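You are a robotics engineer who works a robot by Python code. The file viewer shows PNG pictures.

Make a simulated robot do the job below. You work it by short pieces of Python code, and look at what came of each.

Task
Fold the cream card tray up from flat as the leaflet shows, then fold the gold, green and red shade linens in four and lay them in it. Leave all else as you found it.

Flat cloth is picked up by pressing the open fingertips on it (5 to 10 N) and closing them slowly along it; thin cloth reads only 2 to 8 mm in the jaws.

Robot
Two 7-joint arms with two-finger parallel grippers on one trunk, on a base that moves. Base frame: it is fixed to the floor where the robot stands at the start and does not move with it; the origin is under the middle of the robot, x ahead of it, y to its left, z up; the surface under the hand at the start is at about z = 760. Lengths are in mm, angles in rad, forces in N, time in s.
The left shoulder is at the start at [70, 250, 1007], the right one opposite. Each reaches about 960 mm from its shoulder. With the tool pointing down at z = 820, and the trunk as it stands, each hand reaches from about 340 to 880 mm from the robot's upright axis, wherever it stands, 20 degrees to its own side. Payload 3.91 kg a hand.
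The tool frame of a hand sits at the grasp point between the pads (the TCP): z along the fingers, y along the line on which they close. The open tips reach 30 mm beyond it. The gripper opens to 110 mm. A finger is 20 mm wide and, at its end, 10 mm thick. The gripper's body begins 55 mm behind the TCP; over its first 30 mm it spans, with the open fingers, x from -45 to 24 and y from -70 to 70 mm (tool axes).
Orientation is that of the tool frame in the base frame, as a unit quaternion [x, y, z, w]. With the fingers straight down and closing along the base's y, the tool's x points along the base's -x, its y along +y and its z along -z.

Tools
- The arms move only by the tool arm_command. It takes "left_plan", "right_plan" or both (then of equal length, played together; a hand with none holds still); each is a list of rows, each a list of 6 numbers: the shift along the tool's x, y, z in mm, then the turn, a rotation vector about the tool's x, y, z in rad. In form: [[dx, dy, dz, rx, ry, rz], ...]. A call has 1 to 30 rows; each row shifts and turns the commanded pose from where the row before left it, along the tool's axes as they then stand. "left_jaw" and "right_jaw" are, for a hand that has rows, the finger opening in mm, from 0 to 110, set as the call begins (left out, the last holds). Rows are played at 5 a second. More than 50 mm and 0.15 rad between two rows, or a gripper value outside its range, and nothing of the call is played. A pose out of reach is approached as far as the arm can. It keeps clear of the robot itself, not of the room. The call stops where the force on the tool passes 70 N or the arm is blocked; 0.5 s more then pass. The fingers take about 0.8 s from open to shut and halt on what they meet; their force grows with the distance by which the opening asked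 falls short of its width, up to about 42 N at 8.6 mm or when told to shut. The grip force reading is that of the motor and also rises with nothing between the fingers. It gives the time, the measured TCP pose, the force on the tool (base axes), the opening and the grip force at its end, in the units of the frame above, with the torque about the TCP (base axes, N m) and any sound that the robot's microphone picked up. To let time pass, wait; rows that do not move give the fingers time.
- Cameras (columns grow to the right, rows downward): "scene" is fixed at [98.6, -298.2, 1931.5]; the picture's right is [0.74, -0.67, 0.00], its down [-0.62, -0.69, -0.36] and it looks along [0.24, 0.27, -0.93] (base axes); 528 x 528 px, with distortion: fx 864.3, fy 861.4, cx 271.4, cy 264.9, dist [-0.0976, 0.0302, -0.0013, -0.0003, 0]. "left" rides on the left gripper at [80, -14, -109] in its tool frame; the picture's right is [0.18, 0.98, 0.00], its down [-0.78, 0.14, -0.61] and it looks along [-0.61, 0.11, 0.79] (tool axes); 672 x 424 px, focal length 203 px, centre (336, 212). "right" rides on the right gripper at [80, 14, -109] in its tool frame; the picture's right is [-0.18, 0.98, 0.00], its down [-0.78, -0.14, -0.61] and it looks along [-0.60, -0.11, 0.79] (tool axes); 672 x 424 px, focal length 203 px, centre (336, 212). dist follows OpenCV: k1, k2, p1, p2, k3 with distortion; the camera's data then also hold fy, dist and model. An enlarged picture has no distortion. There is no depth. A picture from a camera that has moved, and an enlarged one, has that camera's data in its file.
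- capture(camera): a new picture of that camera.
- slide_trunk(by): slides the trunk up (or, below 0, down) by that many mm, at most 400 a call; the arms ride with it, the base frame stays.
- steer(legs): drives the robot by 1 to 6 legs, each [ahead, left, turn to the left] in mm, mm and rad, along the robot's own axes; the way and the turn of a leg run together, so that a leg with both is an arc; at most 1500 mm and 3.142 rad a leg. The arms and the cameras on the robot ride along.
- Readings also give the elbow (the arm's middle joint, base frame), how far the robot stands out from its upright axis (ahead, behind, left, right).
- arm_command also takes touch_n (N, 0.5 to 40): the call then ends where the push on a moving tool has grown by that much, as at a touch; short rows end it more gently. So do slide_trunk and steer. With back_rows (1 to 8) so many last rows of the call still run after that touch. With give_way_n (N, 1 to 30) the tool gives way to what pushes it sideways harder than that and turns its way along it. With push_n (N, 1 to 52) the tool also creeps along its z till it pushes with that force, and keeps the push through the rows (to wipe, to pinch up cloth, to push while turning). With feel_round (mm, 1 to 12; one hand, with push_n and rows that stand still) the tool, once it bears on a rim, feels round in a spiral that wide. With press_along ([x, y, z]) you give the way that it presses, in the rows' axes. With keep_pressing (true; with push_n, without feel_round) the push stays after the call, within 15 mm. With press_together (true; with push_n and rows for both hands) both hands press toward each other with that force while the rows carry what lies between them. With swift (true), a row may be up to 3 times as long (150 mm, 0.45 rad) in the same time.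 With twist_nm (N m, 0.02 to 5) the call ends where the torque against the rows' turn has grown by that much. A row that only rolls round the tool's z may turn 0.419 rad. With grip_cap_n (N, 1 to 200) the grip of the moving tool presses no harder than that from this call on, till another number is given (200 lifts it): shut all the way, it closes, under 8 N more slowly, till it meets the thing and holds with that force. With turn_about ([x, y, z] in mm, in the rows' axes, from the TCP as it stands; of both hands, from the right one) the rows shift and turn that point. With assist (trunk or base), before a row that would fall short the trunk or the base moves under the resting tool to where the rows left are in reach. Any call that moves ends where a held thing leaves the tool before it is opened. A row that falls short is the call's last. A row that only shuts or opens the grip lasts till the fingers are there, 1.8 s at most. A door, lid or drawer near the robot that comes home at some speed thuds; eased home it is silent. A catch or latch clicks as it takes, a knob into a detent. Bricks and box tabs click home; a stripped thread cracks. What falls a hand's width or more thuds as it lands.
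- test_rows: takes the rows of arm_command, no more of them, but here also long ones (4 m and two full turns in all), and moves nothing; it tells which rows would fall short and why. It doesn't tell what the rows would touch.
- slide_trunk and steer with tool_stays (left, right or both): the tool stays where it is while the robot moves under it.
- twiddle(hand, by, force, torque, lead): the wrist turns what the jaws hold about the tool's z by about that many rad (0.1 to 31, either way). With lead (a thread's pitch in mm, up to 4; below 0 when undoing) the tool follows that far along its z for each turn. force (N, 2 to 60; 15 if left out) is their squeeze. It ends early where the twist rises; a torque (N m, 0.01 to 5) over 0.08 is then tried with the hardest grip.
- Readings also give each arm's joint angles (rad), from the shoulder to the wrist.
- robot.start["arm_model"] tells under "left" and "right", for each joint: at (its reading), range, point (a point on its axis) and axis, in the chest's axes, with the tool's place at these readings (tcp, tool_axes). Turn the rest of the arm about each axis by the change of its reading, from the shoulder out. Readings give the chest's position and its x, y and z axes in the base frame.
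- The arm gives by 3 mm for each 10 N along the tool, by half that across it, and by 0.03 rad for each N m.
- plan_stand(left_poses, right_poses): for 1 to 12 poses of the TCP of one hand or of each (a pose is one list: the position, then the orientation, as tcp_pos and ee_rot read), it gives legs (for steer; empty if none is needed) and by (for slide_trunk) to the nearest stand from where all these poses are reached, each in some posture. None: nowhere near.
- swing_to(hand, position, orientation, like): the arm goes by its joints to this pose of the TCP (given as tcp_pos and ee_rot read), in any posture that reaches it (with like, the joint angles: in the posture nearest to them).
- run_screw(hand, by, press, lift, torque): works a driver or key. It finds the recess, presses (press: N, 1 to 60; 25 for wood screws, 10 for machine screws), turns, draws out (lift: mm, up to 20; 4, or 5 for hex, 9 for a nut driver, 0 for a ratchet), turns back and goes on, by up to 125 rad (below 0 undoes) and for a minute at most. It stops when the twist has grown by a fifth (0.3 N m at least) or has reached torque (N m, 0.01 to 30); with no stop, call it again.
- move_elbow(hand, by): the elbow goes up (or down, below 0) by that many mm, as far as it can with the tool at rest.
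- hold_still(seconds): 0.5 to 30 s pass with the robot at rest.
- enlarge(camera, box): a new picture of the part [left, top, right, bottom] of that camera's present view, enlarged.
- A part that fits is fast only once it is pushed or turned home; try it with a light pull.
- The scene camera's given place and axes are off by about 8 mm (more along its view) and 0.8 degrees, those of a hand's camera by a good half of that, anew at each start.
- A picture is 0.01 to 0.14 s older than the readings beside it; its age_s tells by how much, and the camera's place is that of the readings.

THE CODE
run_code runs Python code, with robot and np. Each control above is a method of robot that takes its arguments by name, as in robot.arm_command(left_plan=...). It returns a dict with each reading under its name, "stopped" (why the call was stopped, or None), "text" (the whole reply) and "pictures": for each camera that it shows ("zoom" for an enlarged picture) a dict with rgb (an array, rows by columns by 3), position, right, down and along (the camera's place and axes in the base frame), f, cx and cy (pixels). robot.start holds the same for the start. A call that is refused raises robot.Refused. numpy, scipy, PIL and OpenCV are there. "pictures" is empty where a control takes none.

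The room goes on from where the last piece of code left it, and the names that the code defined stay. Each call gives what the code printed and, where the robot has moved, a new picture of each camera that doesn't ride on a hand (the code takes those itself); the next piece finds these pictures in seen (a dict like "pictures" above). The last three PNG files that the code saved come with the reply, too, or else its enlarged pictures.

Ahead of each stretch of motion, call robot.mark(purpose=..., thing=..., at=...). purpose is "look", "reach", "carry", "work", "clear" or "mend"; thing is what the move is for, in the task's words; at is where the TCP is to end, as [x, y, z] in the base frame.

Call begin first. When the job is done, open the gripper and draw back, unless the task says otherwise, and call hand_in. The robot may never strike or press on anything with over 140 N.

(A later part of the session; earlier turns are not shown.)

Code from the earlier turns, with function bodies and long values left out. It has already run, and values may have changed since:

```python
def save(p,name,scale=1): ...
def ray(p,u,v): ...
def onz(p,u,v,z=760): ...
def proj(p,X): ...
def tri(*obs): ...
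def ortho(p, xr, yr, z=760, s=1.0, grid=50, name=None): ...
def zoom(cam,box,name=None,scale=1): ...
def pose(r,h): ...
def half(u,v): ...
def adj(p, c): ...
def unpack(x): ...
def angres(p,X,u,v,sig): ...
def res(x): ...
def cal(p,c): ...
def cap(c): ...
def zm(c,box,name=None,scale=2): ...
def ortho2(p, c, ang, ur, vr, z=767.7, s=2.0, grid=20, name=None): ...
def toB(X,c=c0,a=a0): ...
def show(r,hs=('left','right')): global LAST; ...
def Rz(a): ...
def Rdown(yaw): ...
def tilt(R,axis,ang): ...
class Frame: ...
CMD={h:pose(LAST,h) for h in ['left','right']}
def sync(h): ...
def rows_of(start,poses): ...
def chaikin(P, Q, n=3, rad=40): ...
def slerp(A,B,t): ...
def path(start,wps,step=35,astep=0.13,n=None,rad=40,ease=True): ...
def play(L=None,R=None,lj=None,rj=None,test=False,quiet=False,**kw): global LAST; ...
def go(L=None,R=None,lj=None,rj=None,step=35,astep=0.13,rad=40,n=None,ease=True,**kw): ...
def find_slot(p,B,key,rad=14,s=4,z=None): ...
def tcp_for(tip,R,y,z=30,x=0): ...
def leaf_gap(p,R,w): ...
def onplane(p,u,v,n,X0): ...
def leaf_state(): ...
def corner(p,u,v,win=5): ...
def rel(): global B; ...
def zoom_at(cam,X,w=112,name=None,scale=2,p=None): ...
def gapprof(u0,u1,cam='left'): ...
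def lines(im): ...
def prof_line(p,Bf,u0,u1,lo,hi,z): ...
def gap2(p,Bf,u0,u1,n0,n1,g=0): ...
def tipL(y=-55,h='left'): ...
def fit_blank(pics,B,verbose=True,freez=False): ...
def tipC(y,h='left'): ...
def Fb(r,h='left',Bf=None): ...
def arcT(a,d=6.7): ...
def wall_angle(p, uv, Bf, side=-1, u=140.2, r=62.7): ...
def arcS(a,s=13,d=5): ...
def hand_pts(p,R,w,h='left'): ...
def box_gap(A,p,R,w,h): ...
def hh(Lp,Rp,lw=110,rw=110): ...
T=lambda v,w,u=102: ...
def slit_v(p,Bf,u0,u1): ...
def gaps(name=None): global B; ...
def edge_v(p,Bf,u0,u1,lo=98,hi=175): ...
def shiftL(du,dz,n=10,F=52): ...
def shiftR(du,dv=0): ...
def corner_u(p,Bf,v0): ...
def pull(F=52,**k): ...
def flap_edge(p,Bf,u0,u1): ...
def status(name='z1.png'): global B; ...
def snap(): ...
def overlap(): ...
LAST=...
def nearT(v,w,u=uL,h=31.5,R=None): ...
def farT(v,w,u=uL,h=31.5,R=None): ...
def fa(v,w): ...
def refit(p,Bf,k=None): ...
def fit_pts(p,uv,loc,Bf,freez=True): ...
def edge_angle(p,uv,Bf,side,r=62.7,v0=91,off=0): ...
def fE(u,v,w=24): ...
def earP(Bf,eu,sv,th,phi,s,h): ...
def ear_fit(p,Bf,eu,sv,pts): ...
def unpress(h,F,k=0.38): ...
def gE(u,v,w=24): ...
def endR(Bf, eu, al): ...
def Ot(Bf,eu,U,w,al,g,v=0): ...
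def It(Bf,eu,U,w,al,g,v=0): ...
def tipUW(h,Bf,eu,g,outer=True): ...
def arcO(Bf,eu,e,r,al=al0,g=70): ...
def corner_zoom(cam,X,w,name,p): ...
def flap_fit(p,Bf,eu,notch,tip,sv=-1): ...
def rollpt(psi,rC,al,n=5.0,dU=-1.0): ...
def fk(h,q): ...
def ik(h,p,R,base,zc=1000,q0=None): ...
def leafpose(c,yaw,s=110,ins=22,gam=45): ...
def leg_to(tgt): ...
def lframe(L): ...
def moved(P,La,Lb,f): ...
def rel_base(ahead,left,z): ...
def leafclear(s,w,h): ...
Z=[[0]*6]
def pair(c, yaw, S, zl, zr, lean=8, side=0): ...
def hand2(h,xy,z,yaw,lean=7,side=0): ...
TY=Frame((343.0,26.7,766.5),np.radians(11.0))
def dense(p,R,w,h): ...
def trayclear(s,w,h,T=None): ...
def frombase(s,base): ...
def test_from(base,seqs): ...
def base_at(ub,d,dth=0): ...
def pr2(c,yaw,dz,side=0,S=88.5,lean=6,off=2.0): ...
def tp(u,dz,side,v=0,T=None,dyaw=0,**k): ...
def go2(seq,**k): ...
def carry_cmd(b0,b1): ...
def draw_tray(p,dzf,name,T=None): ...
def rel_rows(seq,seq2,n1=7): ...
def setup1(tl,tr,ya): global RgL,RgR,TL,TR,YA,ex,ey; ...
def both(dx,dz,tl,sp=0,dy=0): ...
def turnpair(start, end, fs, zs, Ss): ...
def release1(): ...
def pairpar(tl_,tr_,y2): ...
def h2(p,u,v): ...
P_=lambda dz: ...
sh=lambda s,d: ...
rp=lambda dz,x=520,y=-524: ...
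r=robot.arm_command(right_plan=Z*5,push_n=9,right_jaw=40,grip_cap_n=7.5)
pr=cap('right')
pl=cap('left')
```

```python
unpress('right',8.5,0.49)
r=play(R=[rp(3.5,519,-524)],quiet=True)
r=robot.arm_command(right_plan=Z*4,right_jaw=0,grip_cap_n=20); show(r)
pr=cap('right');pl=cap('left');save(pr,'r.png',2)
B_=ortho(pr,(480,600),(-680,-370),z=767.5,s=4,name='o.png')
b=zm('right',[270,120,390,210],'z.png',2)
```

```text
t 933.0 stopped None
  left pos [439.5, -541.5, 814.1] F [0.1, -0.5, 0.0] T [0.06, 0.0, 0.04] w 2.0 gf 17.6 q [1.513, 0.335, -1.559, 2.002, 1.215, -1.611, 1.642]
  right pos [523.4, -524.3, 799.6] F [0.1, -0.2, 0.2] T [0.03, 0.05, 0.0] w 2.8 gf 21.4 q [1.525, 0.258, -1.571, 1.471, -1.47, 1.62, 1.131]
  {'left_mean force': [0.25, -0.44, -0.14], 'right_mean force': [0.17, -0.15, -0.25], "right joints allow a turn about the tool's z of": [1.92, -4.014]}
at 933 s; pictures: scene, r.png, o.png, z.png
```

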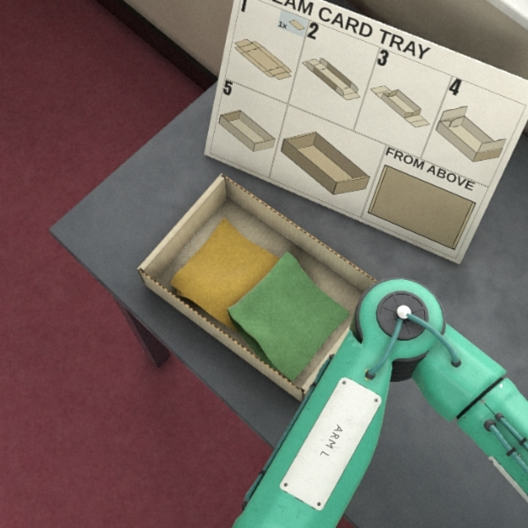

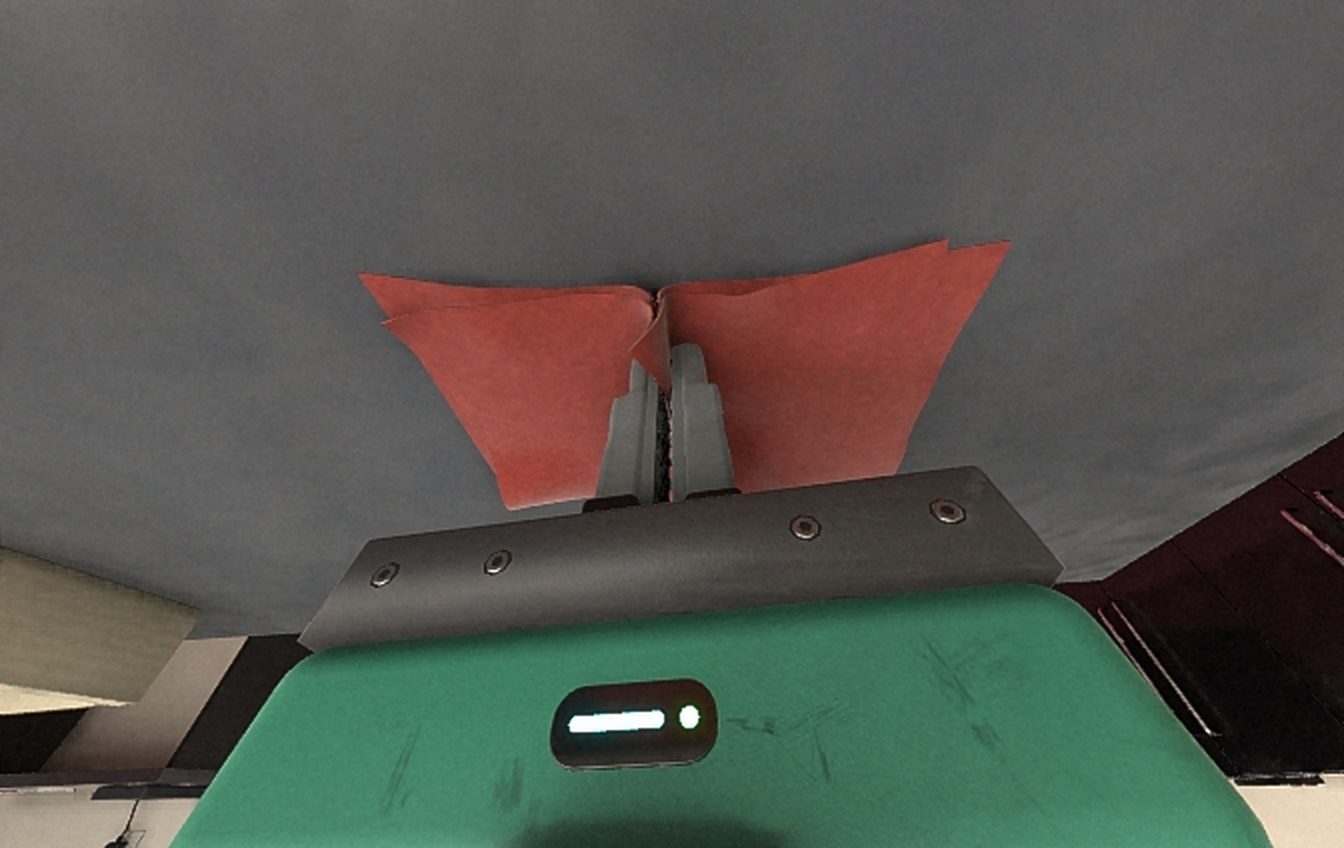

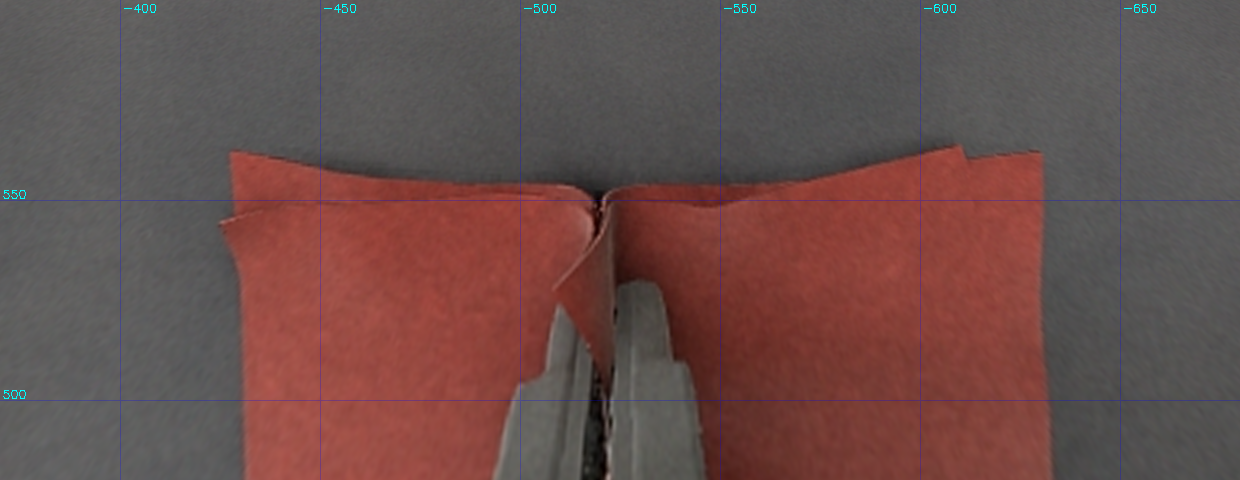

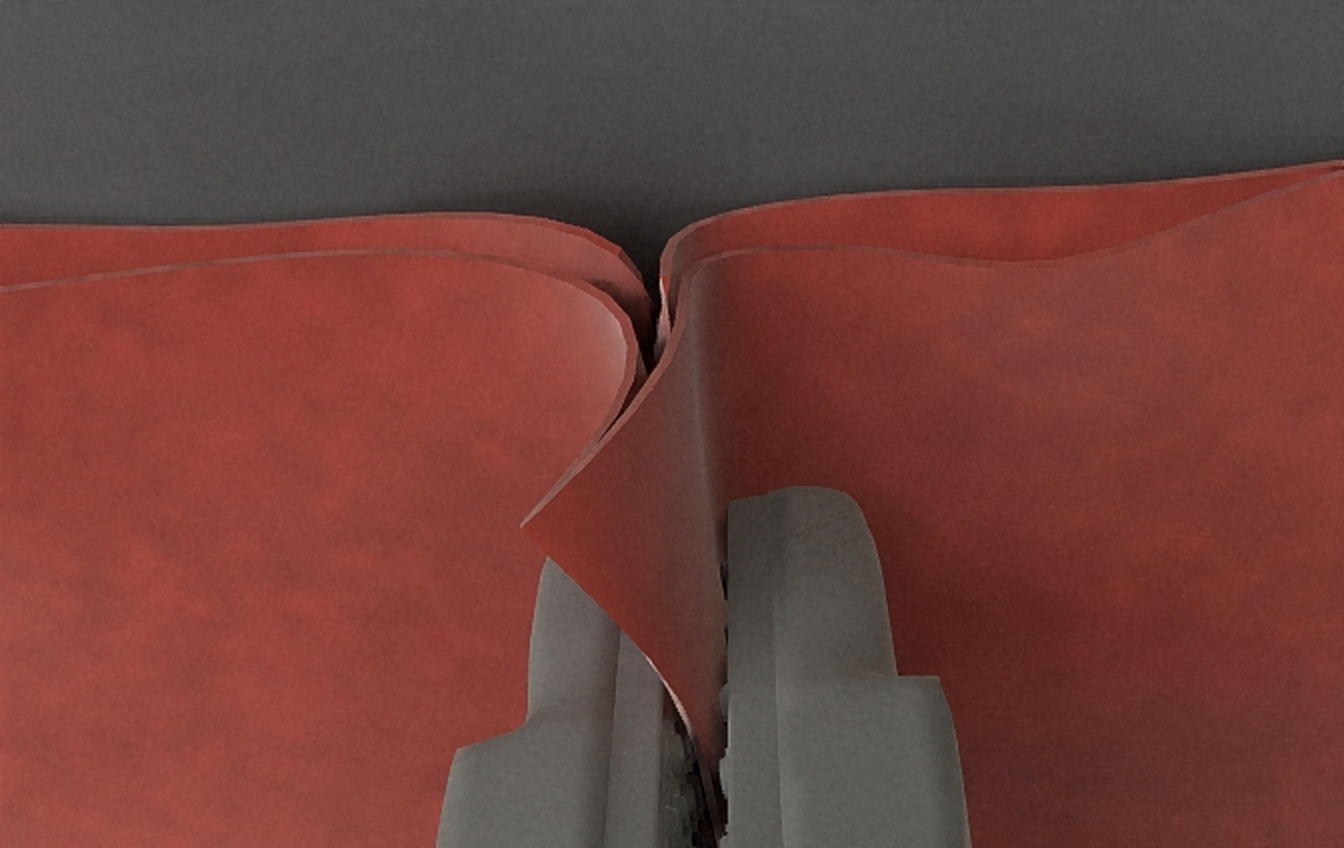

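```python
def pr3(c,yaw,dz,side=0,S=71,lean=12,off=3.5,up=11):
    a,b=pr2(c,yaw,dz,side,S,lean,off); e=np.array([np.cos(yaw),np.sin(yaw),0])
    d=-a[1][:,2]; d=d-(d@e)*e; d/=np.linalg.norm(d)
    return (a[0]+up*d,a[1]),b
def tp3(u,dz,side,v=-4,**k):
    c=TY.c+u*TY.u+v*TY.v; return pr3(c[:2],TY.a,dz,side,**k)
tipl=CMD['left'][0]+CMD['left'][1]@[0,0,30]; tipr=CMD['right'][0]+CMD['right'][1]@[0,0,30]; print(tipl,tipr)
c3=((tipl+tipr)/2)[:2]; y3=0.13
seq=[pr3(c3,y3,30),pr3(c3+[4,0],y3-0.02,115),pr3(c3+[12,18],0.07,200)]
print([hh(a,b,6,6) for a,b in seq])
layR=[(92,180,0),(104,150,-3),(122,124,-12),(90,102,-22),(66,74,-28),(34,42,-34),(20,30,-35),(-12,33,-32),(-20,55,-26),(-24,118,-12)]
for x in layR:
    a_,b_=tp3(*x); print(x,trayclear(a_,18,'left'),trayclear(b_,18,'right'),hh(a_,b_,18,18),leafclear(b_,18,'right'))
print(test_from(base_at(20,560),[tp3(*x) for x in layR]))
t=go2(seq,test=True)
if 'every row' in t['text']:
    robot.mark(purpose='work',thing='red linen: lift it by its middle so it folds in four',at=seq[-1][0][0].tolist())
    r=go2(seq,step=22,lj=0,rj=0,grip_cap_n=22)
    pl=cap('left');pr=cap('right')
    a=zm('left',[250,70,420,200],'l.png',2);b=zm('right',[250,80,420,230],'r.png',2)
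```

```text
[ 449.  -541.5  786.3] [ 519.  -524.   770.2]
[17, 17, 17]
(92, 180, 0) [126, 240, 129, 174] [114, 240, 161, 122] 17 134
(104, 150, -3) [95, 233, 100, 153] [84, 230, 140, 94] 17 118
(122, 124, -12) [71, 211, 75, 136] [59, 212, 124, 71] 18 104
(90, 102, -22) [62, 153, 55, 126] [48, 157, 115, 55] 18 99
(66, 74, -28) [66, 107, 40, 119] [51, 113, 110, 45] 18 87
(34, 42, -34) [95, 53, 13, 105] [81, 59, 95, 15] 18 74
(20, 30, -35) [109, 33, 6, 102] [96, 38, 94, 12] 18 70
(-12, 33, -32) [140, 13, 9, 104] [127, 19, 94, 14] 18 79
(-20, 55, -26) [146, 39, 35, 114] [134, 35, 103, 32] 18 94
(-24, 118, -12) [160, 105, 70, 134] [148, 107, 122, 67] 18 127
every row is in reach
every row is in reach
t 935.7 stopped None
  left pos [453.5, -521.5, 1002.0] F [0.4, -0.6, -0.1] T [0.08, 0.01, 0.03] w 2.0 gf 21.3 q [1.864, 0.358, -1.412, 1.834, 1.689, -1.738, 1.513]
  right pos [537.3, -509.1, 996.2] F [-0.1, -0.2, -0.4] T [0.03, 0.03, 0.01] w 2.8 gf 21.4 q [1.864, 0.166, -1.55, 1.243, -1.127, 1.822, 1.115]
  {"left joints allow a turn about the tool's z of": [2.967, -1.571], "right joints allow a turn about the tool's z of": [2.269, -4.189]}
  err left [-1.11 -0.34 -0.64] 0.0065
  err right [-0.09 -0.76  0.16] 0.0027
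at 936 s; pictures: scene, l.png, r.png
```

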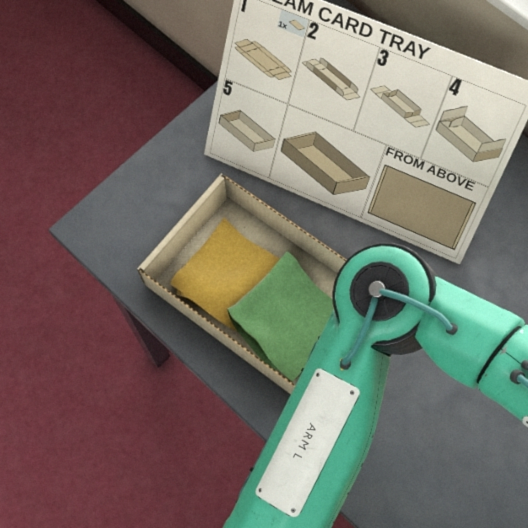

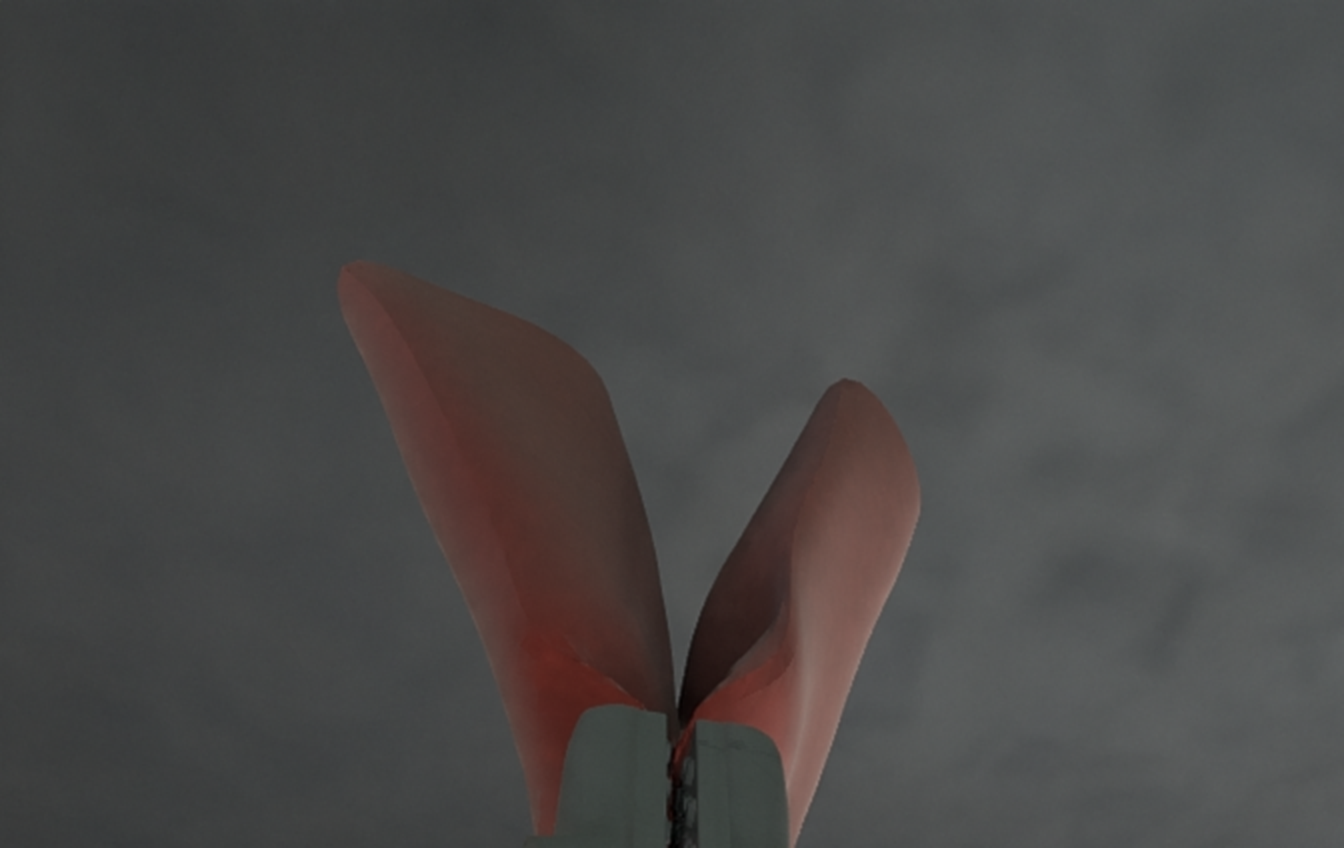

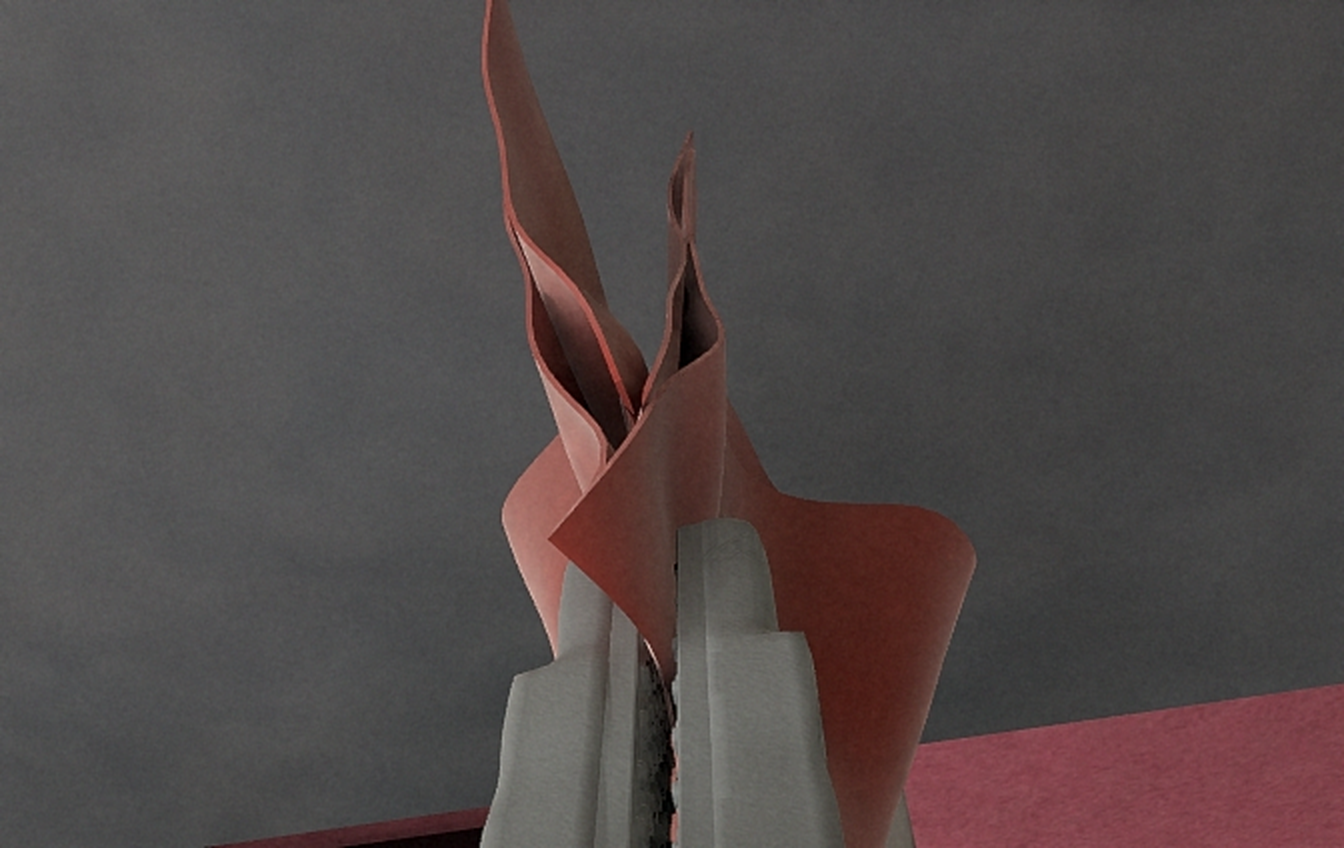

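```python
bt=base_at(-58,556)
layR=[(-86,114,20),(-80,76,30),(-58,52,35),(-26,42,36),(6,44,30),(18,66,25),(18,125,10)]
for x in layR:
    a_,b_=tp3(*x); print(x,trayclear(a_,18,'left'),trayclear(b_,18,'right'),hh(a_,b_,18,18),leafclear(b_,18,'right'))
t0=test_from(bt,[tp3(*x) for x in layR]); print(t0)
s=tp3(*layR[0]); s=(frombase(s[0],bt),frombase(s[1],bt))
if 'every row' in t0:
    robot.mark(purpose='carry',thing='red linen, folded in four, to the tray',at=tp3(*layR[0])[0][0].tolist())
    r=go2([s],step=25,astep=0.09); print(r['left_elbow'],r['right_elbow'])
    if not r['stopped'] and r['left_elbow'][2]>960:
        leg=leg_to(bt); print(leg)
        r=robot.steer(legs=[leg]); show(r); print(r['robot x, y, heading'],bt); sync('left');sync('right')
        for h in CMD: print(h,TY.inv(CMD[h][0]+CMD[h][1]@[0,0,30]))
        pl=cap('left');pr=cap('right');draw_tray(pl,-4.3,'l.png');draw_tray(pr,0,'r.png')
        s_=zm('scene',[190,230,420,460],'s.png',2)
```

```text
(-86, 114, 20) [167, 70, 64, 131] [158, 63, 119, 62] 17 123
(-80, 76, 30) [123, 48, 41, 119] [117, 45, 109, 45] 17 96
(-58, 52, 35) [82, 64, 20, 107] [76, 65, 97, 18] 17 76
(-26, 42, 36) [48, 96, 10, 104] [42, 97, 95, 14] 17 65
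(6, 44, 30) [33, 126, 21, 107] [27, 128, 97, 18] 17 65
(18, 66, 25) [54, 138, 38, 119] [44, 139, 109, 44] 17 77
(18, 125, 10) [120, 151, 76, 137] [110, 151, 125, 72] 17 116
every row is in reach
t 937.2 stopped None
  left pos [447.9, -546.3, 913.5] F [0.5, -0.8, 0.1] T [0.12, 0.02, 0.04] w 2.0 gf 20.4 q [1.625, 0.473, -1.4, 2.007, 1.485, -1.375, 1.59]
  right pos [531.4, -539.0, 908.9] F [0.4, -0.1, 0.2] T [0.06, 0.06, -0.03] w 2.7 gf 22.1 q [1.918, 0.093, -1.887, 1.295, -1.117, 1.812, 1.148]
  {"left joints allow a turn about the tool's z of": [2.967, -1.396], "right joints allow a turn about the tool's z of": [2.094, -4.189]}
  err left [-0.58  0.15 -0.71] 0.0039
  err right [-0.27 -0.21  0.63] 0.0042
[353.2, -123.1, 1030.0] [402.1, -802.7, 1138.0]
[-77.55373815266746, 432.5306111044585, 0.13898621771937625]
t 940.2 stopped None
  left pos [308.3, -45.9, 913.6] F [0.3, -0.7, -0.1] T [0.1, -0.02, 0.03] w 2.0 gf 20.6 q [1.625, 0.473, -1.4, 2.009, 1.487, -1.377, 1.59]
  right pos [390.0, -26.5, 908.2] F [0.1, 0.0, -0.3] T [0.01, 0.04, -0.02] w 2.7 gf 22.0 q [1.918, 0.093, -1.887, 1.295, -1.117, 1.812, 1.15]
[-191.3, -136.2, 0.201] (np.float64(-191.71779226506152), np.float64(-136.32417806932344), np.float64(0.19198621771937624))
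left [-74.66 -41.52 119.56]
right [-71.33  29.74 114.16]
at 942 s; pictures: scene, l.png, r.png, s.png
```

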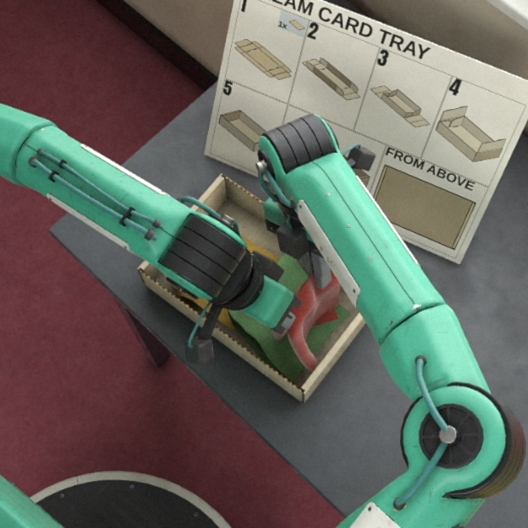

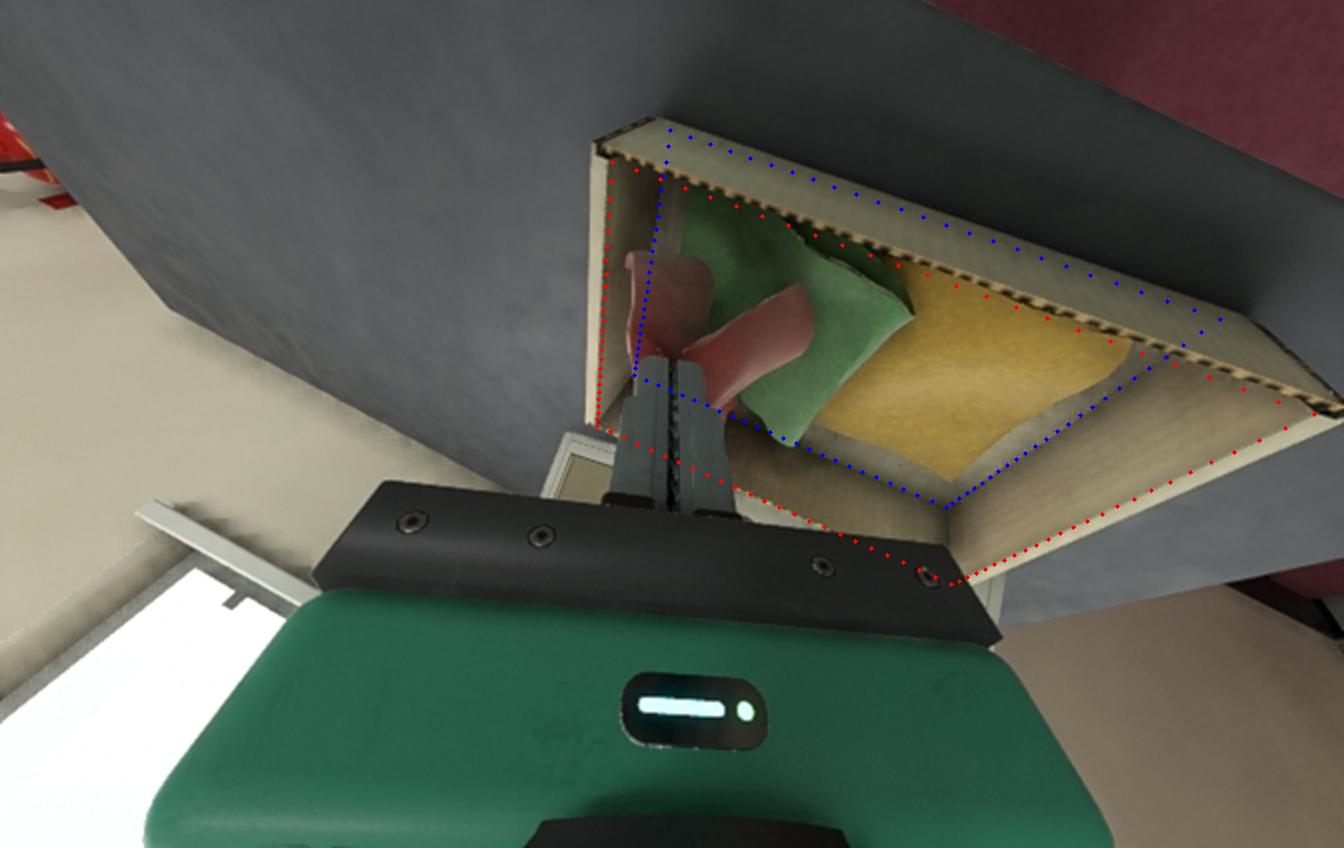

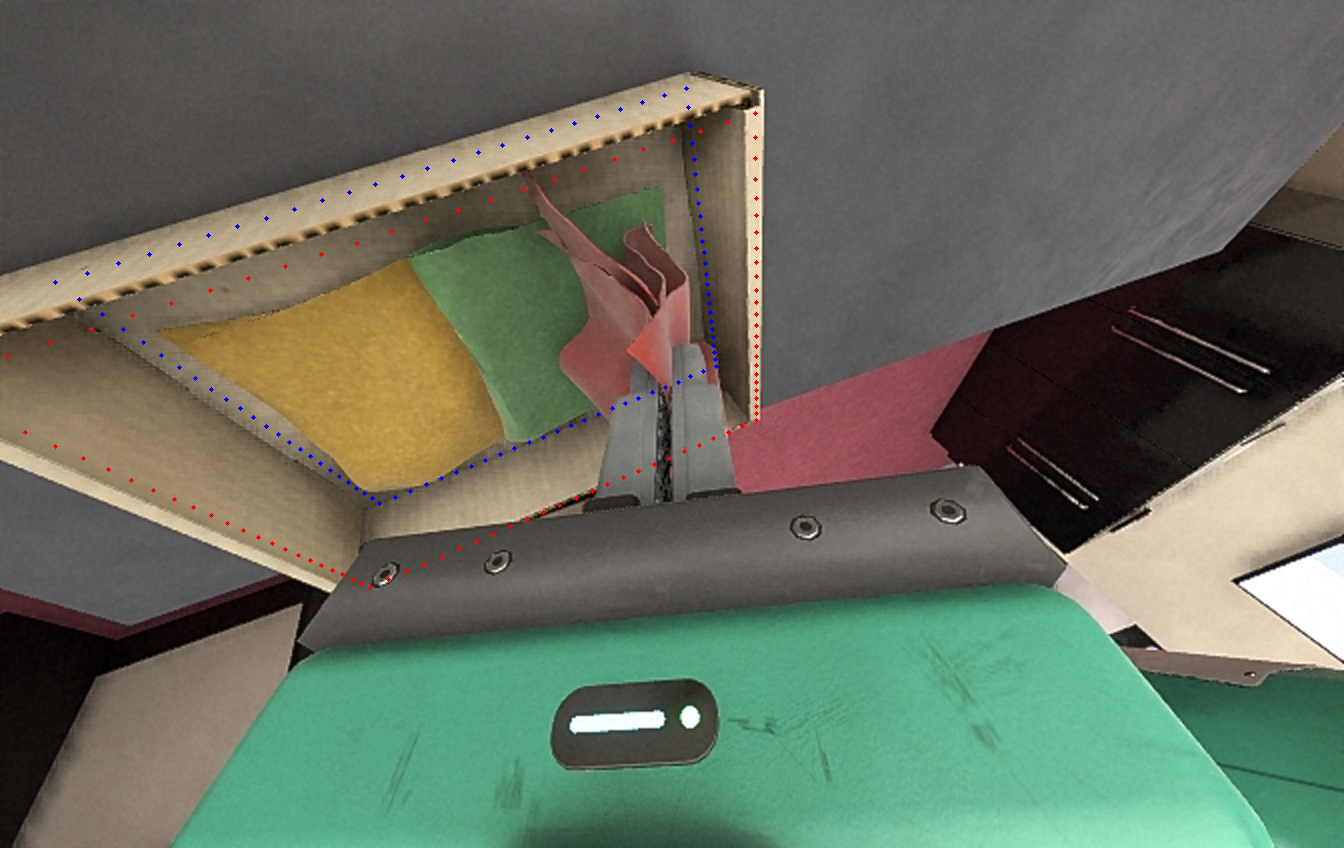

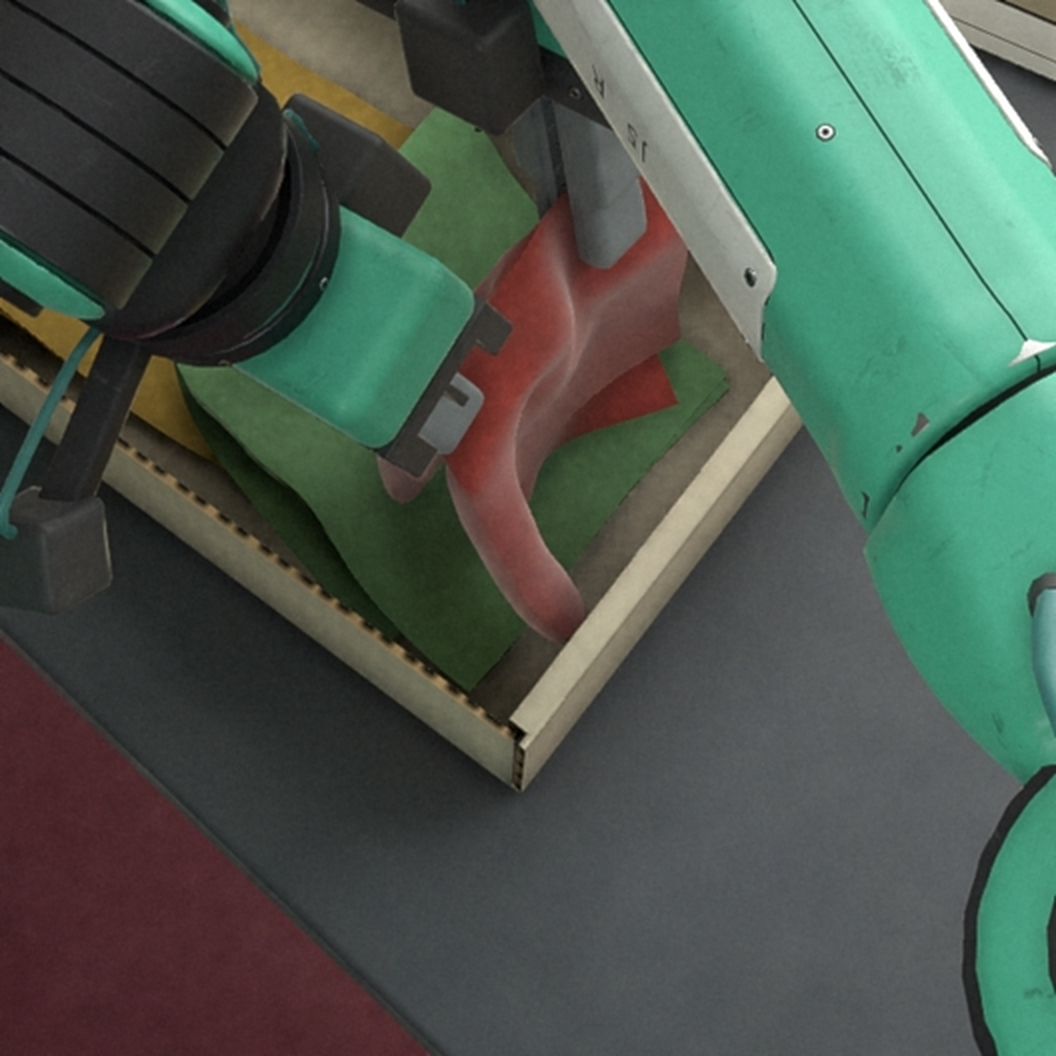

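```python
seq=[tp3(-120,130,10,v=-13),tp3(-86,106,22,v=-12),tp3(-60,76,29,v=-10),tp3(-36,50,34,v=-7),tp3(-20,42,35,v=-6)]
for a_,b_ in seq: print(trayclear(a_,18,'left'),trayclear(b_,18,'right'))
t=go2(seq,test=True)
if 'every row' in t['text']:
    robot.mark(purpose='carry',thing='red linen: lay it in the tray, on the green one',at=seq[-1][0][0].tolist())
    r=go2(seq,step=17,astep=0.08,rad=10)
    pl=cap('left');pr=cap('right')
    a=zm('left',[220,80,420,240],'l.png',2);b=zm('right',[270,70,470,250],'r.png',2)
    s_=zm('scene',[200,260,360,420],'s.png',2)
```

```text
[222, 76, 76, 148] [212, 65, 120, 82]
[158, 64, 52, 135] [150, 57, 109, 64]
[108, 66, 35, 125] [101, 64, 105, 49]
[65, 86, 19, 109] [59, 86, 94, 21]
[45, 102, 10, 106] [39, 103, 93, 17]
every row is in reach
t 944.7 stopped None
  left pos [295.9, 16.7, 838.2] F [0.3, -0.9, 0.0] T [0.11, -0.02, 0.07] w 2.0 gf 21.0 q [1.375, 0.764, -1.388, 2.142, 1.379, -1.051, 1.436]
  right pos [378.3, 34.2, 832.4] F [0.6, -0.3, -0.2] T [0.04, 0.08, -0.06] w 2.8 gf 21.7 q [1.824, -0.211, -2.075, 1.03, -1.127, 1.881, 1.168]
  {"left joints allow a turn about the tool's z of": [2.967, -1.571], "right joints allow a turn about the tool's z of": [1.92, -4.189]}
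  err left [-0.31 -0.54  0.85] 0.0023
  err right [ 0.28  0.36 -0.34] 0.0044
at 945 s; pictures: scene, l.png, r.png, s.png
```

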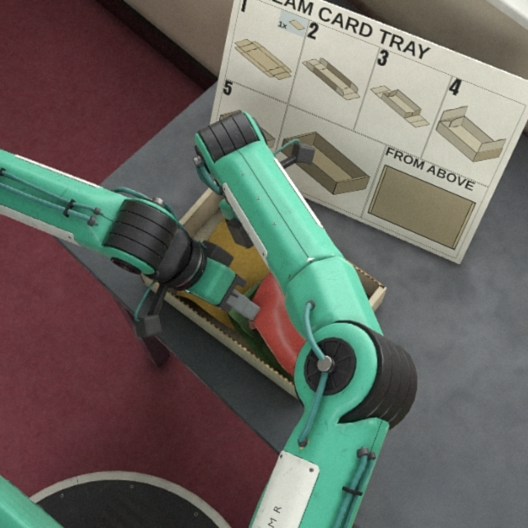

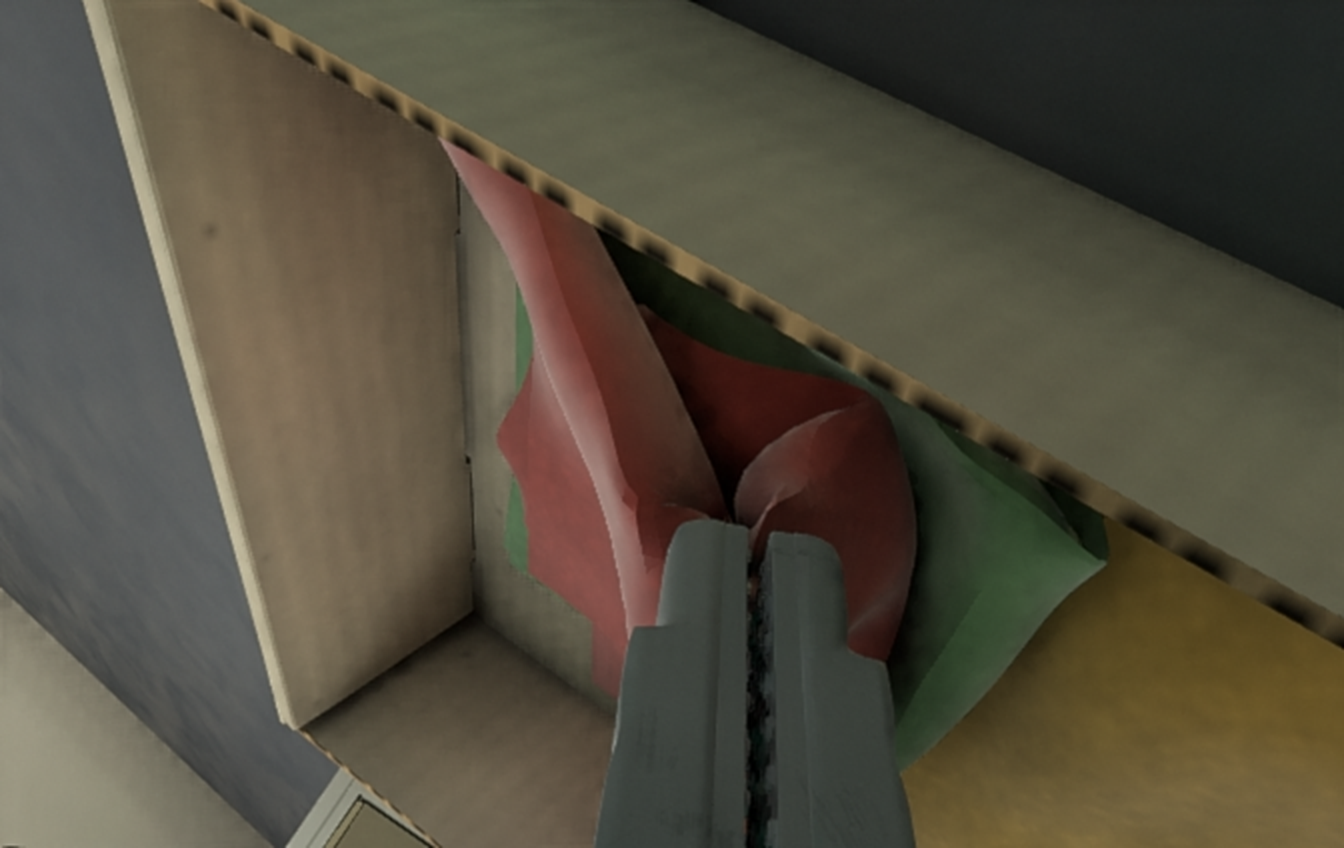

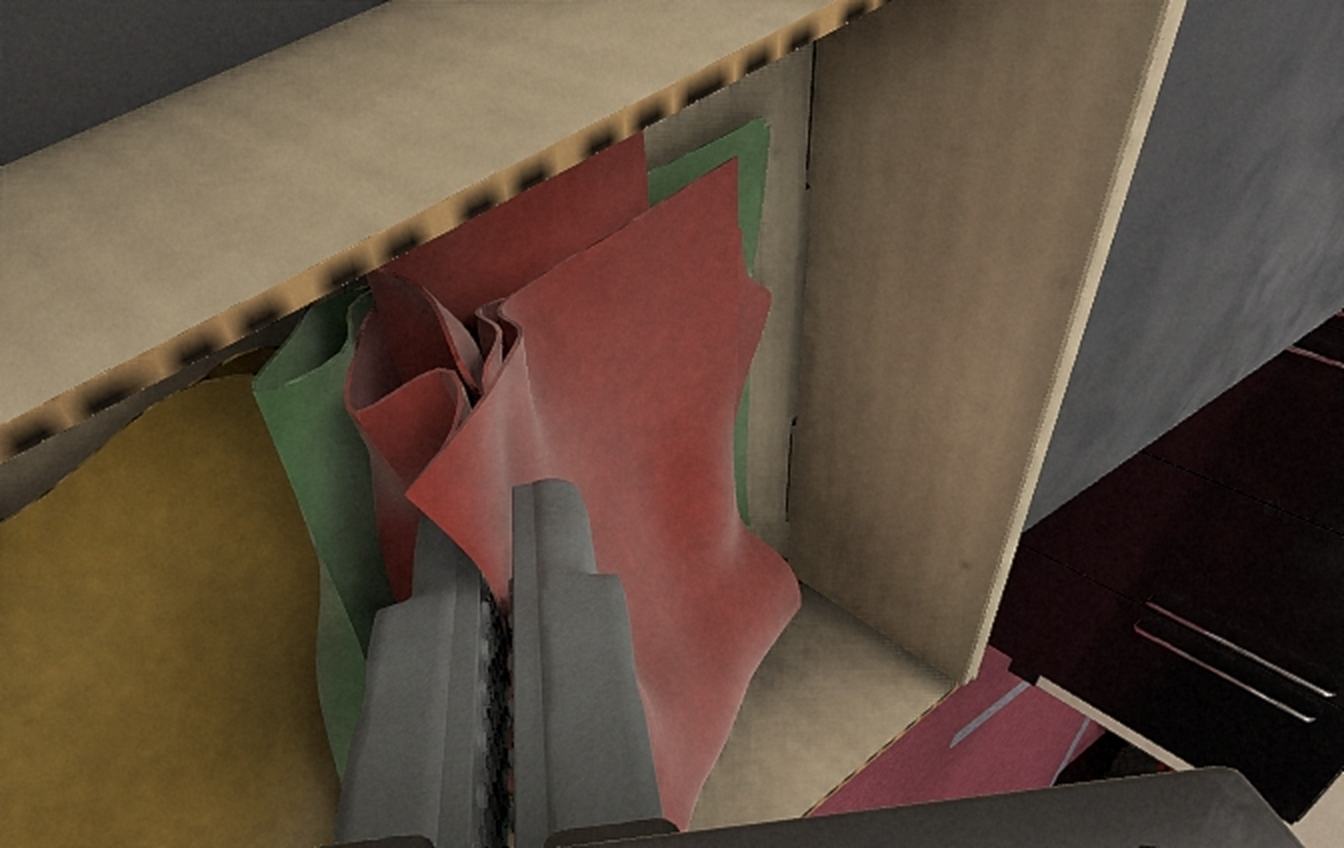

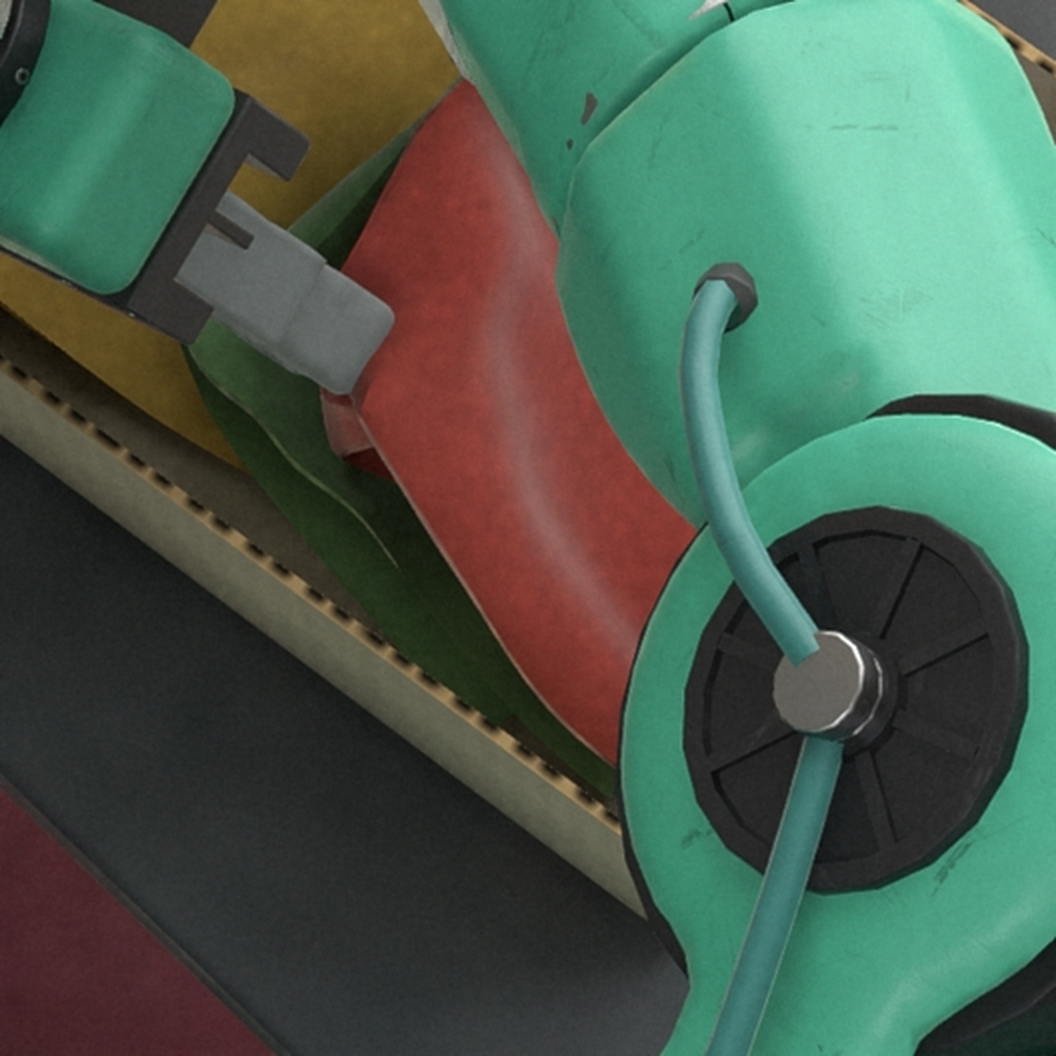

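```python
for z in(772,778,786):
    print(z,'top far',TY.inv(onz(b,*half(737,157),z))[:2],'bot far edge',TY.inv(onz(b,*half(643,130),z))[:2],TY.inv(onz(b,*half(648,205),z))[:2],'green far',TY.inv(onz(b,*half(765,118),z))[:2],'| bot near',TY.inv(onz(a,*half(643,305),z-4))[:2])
for nm,p,q in(('top far',(b,737,157),(a,529,574)),('wave',(b,770,295),(a,497,438)),('green near fold corner',(a,1107,560),(s_,187,350)),('bot shoulder',(a,870,400),(s_,342,458))):
    X=tri(h2(*p),h2(*q)); print(nm,TY.inv(X[0]),X[1])
print(TY.inv(onz(a,*half(592,620),770)),TY.inv(onz(a,*half(595,685),770)))
X=tri(h2(a,440,138),h2(b,800,600)); print('top near',TY.inv(X[0]),X[1])
```

```text
772 top far [-102.87   49.23] bot far edge [-79.57  62.93] [-79.52  49.56] green far [-110.44   53.62] | bot near [-79.53 -41.25]
778 top far [-96.76  52.91] bot far edge [-74.45  66.02] [-74.41  53.22] green far [-104.     57.11] | bot near [-74.81 -45.72]
786 top far [-88.6   57.81] bot far edge [-67.64  70.13] [-67.6   58.11] green far [-95.41  61.76] | bot near [-68.51 -51.69]
top far [-105.68   47.86    3.76] [0.7, 0.7]
wave [-117.73   12.08    2.54] [0.8, 0.8]
green near fold corner [ 19.84 -53.18  10.62] [2.8, 2.8]
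bot shoulder [-24.05 -53.88  10.02] [0.3, 0.3]
[-84.63  49.33   3.5 ] [-81.89  72.95   3.5 ]
top near [-107.76  -66.92   24.74] [0.0, 0.0]
at 945 s; pictures: none, as the robot has not moved
```

```python
b=zm('right',[345,90,425,160],'r.png',2)
a=zm('left',[255,135,325,215],'l.png',2)
b2=zm('right',[290,110,370,190],'z.png',2)
```

```text
at 945 s; pictures: r.png, l.png, z.png
```

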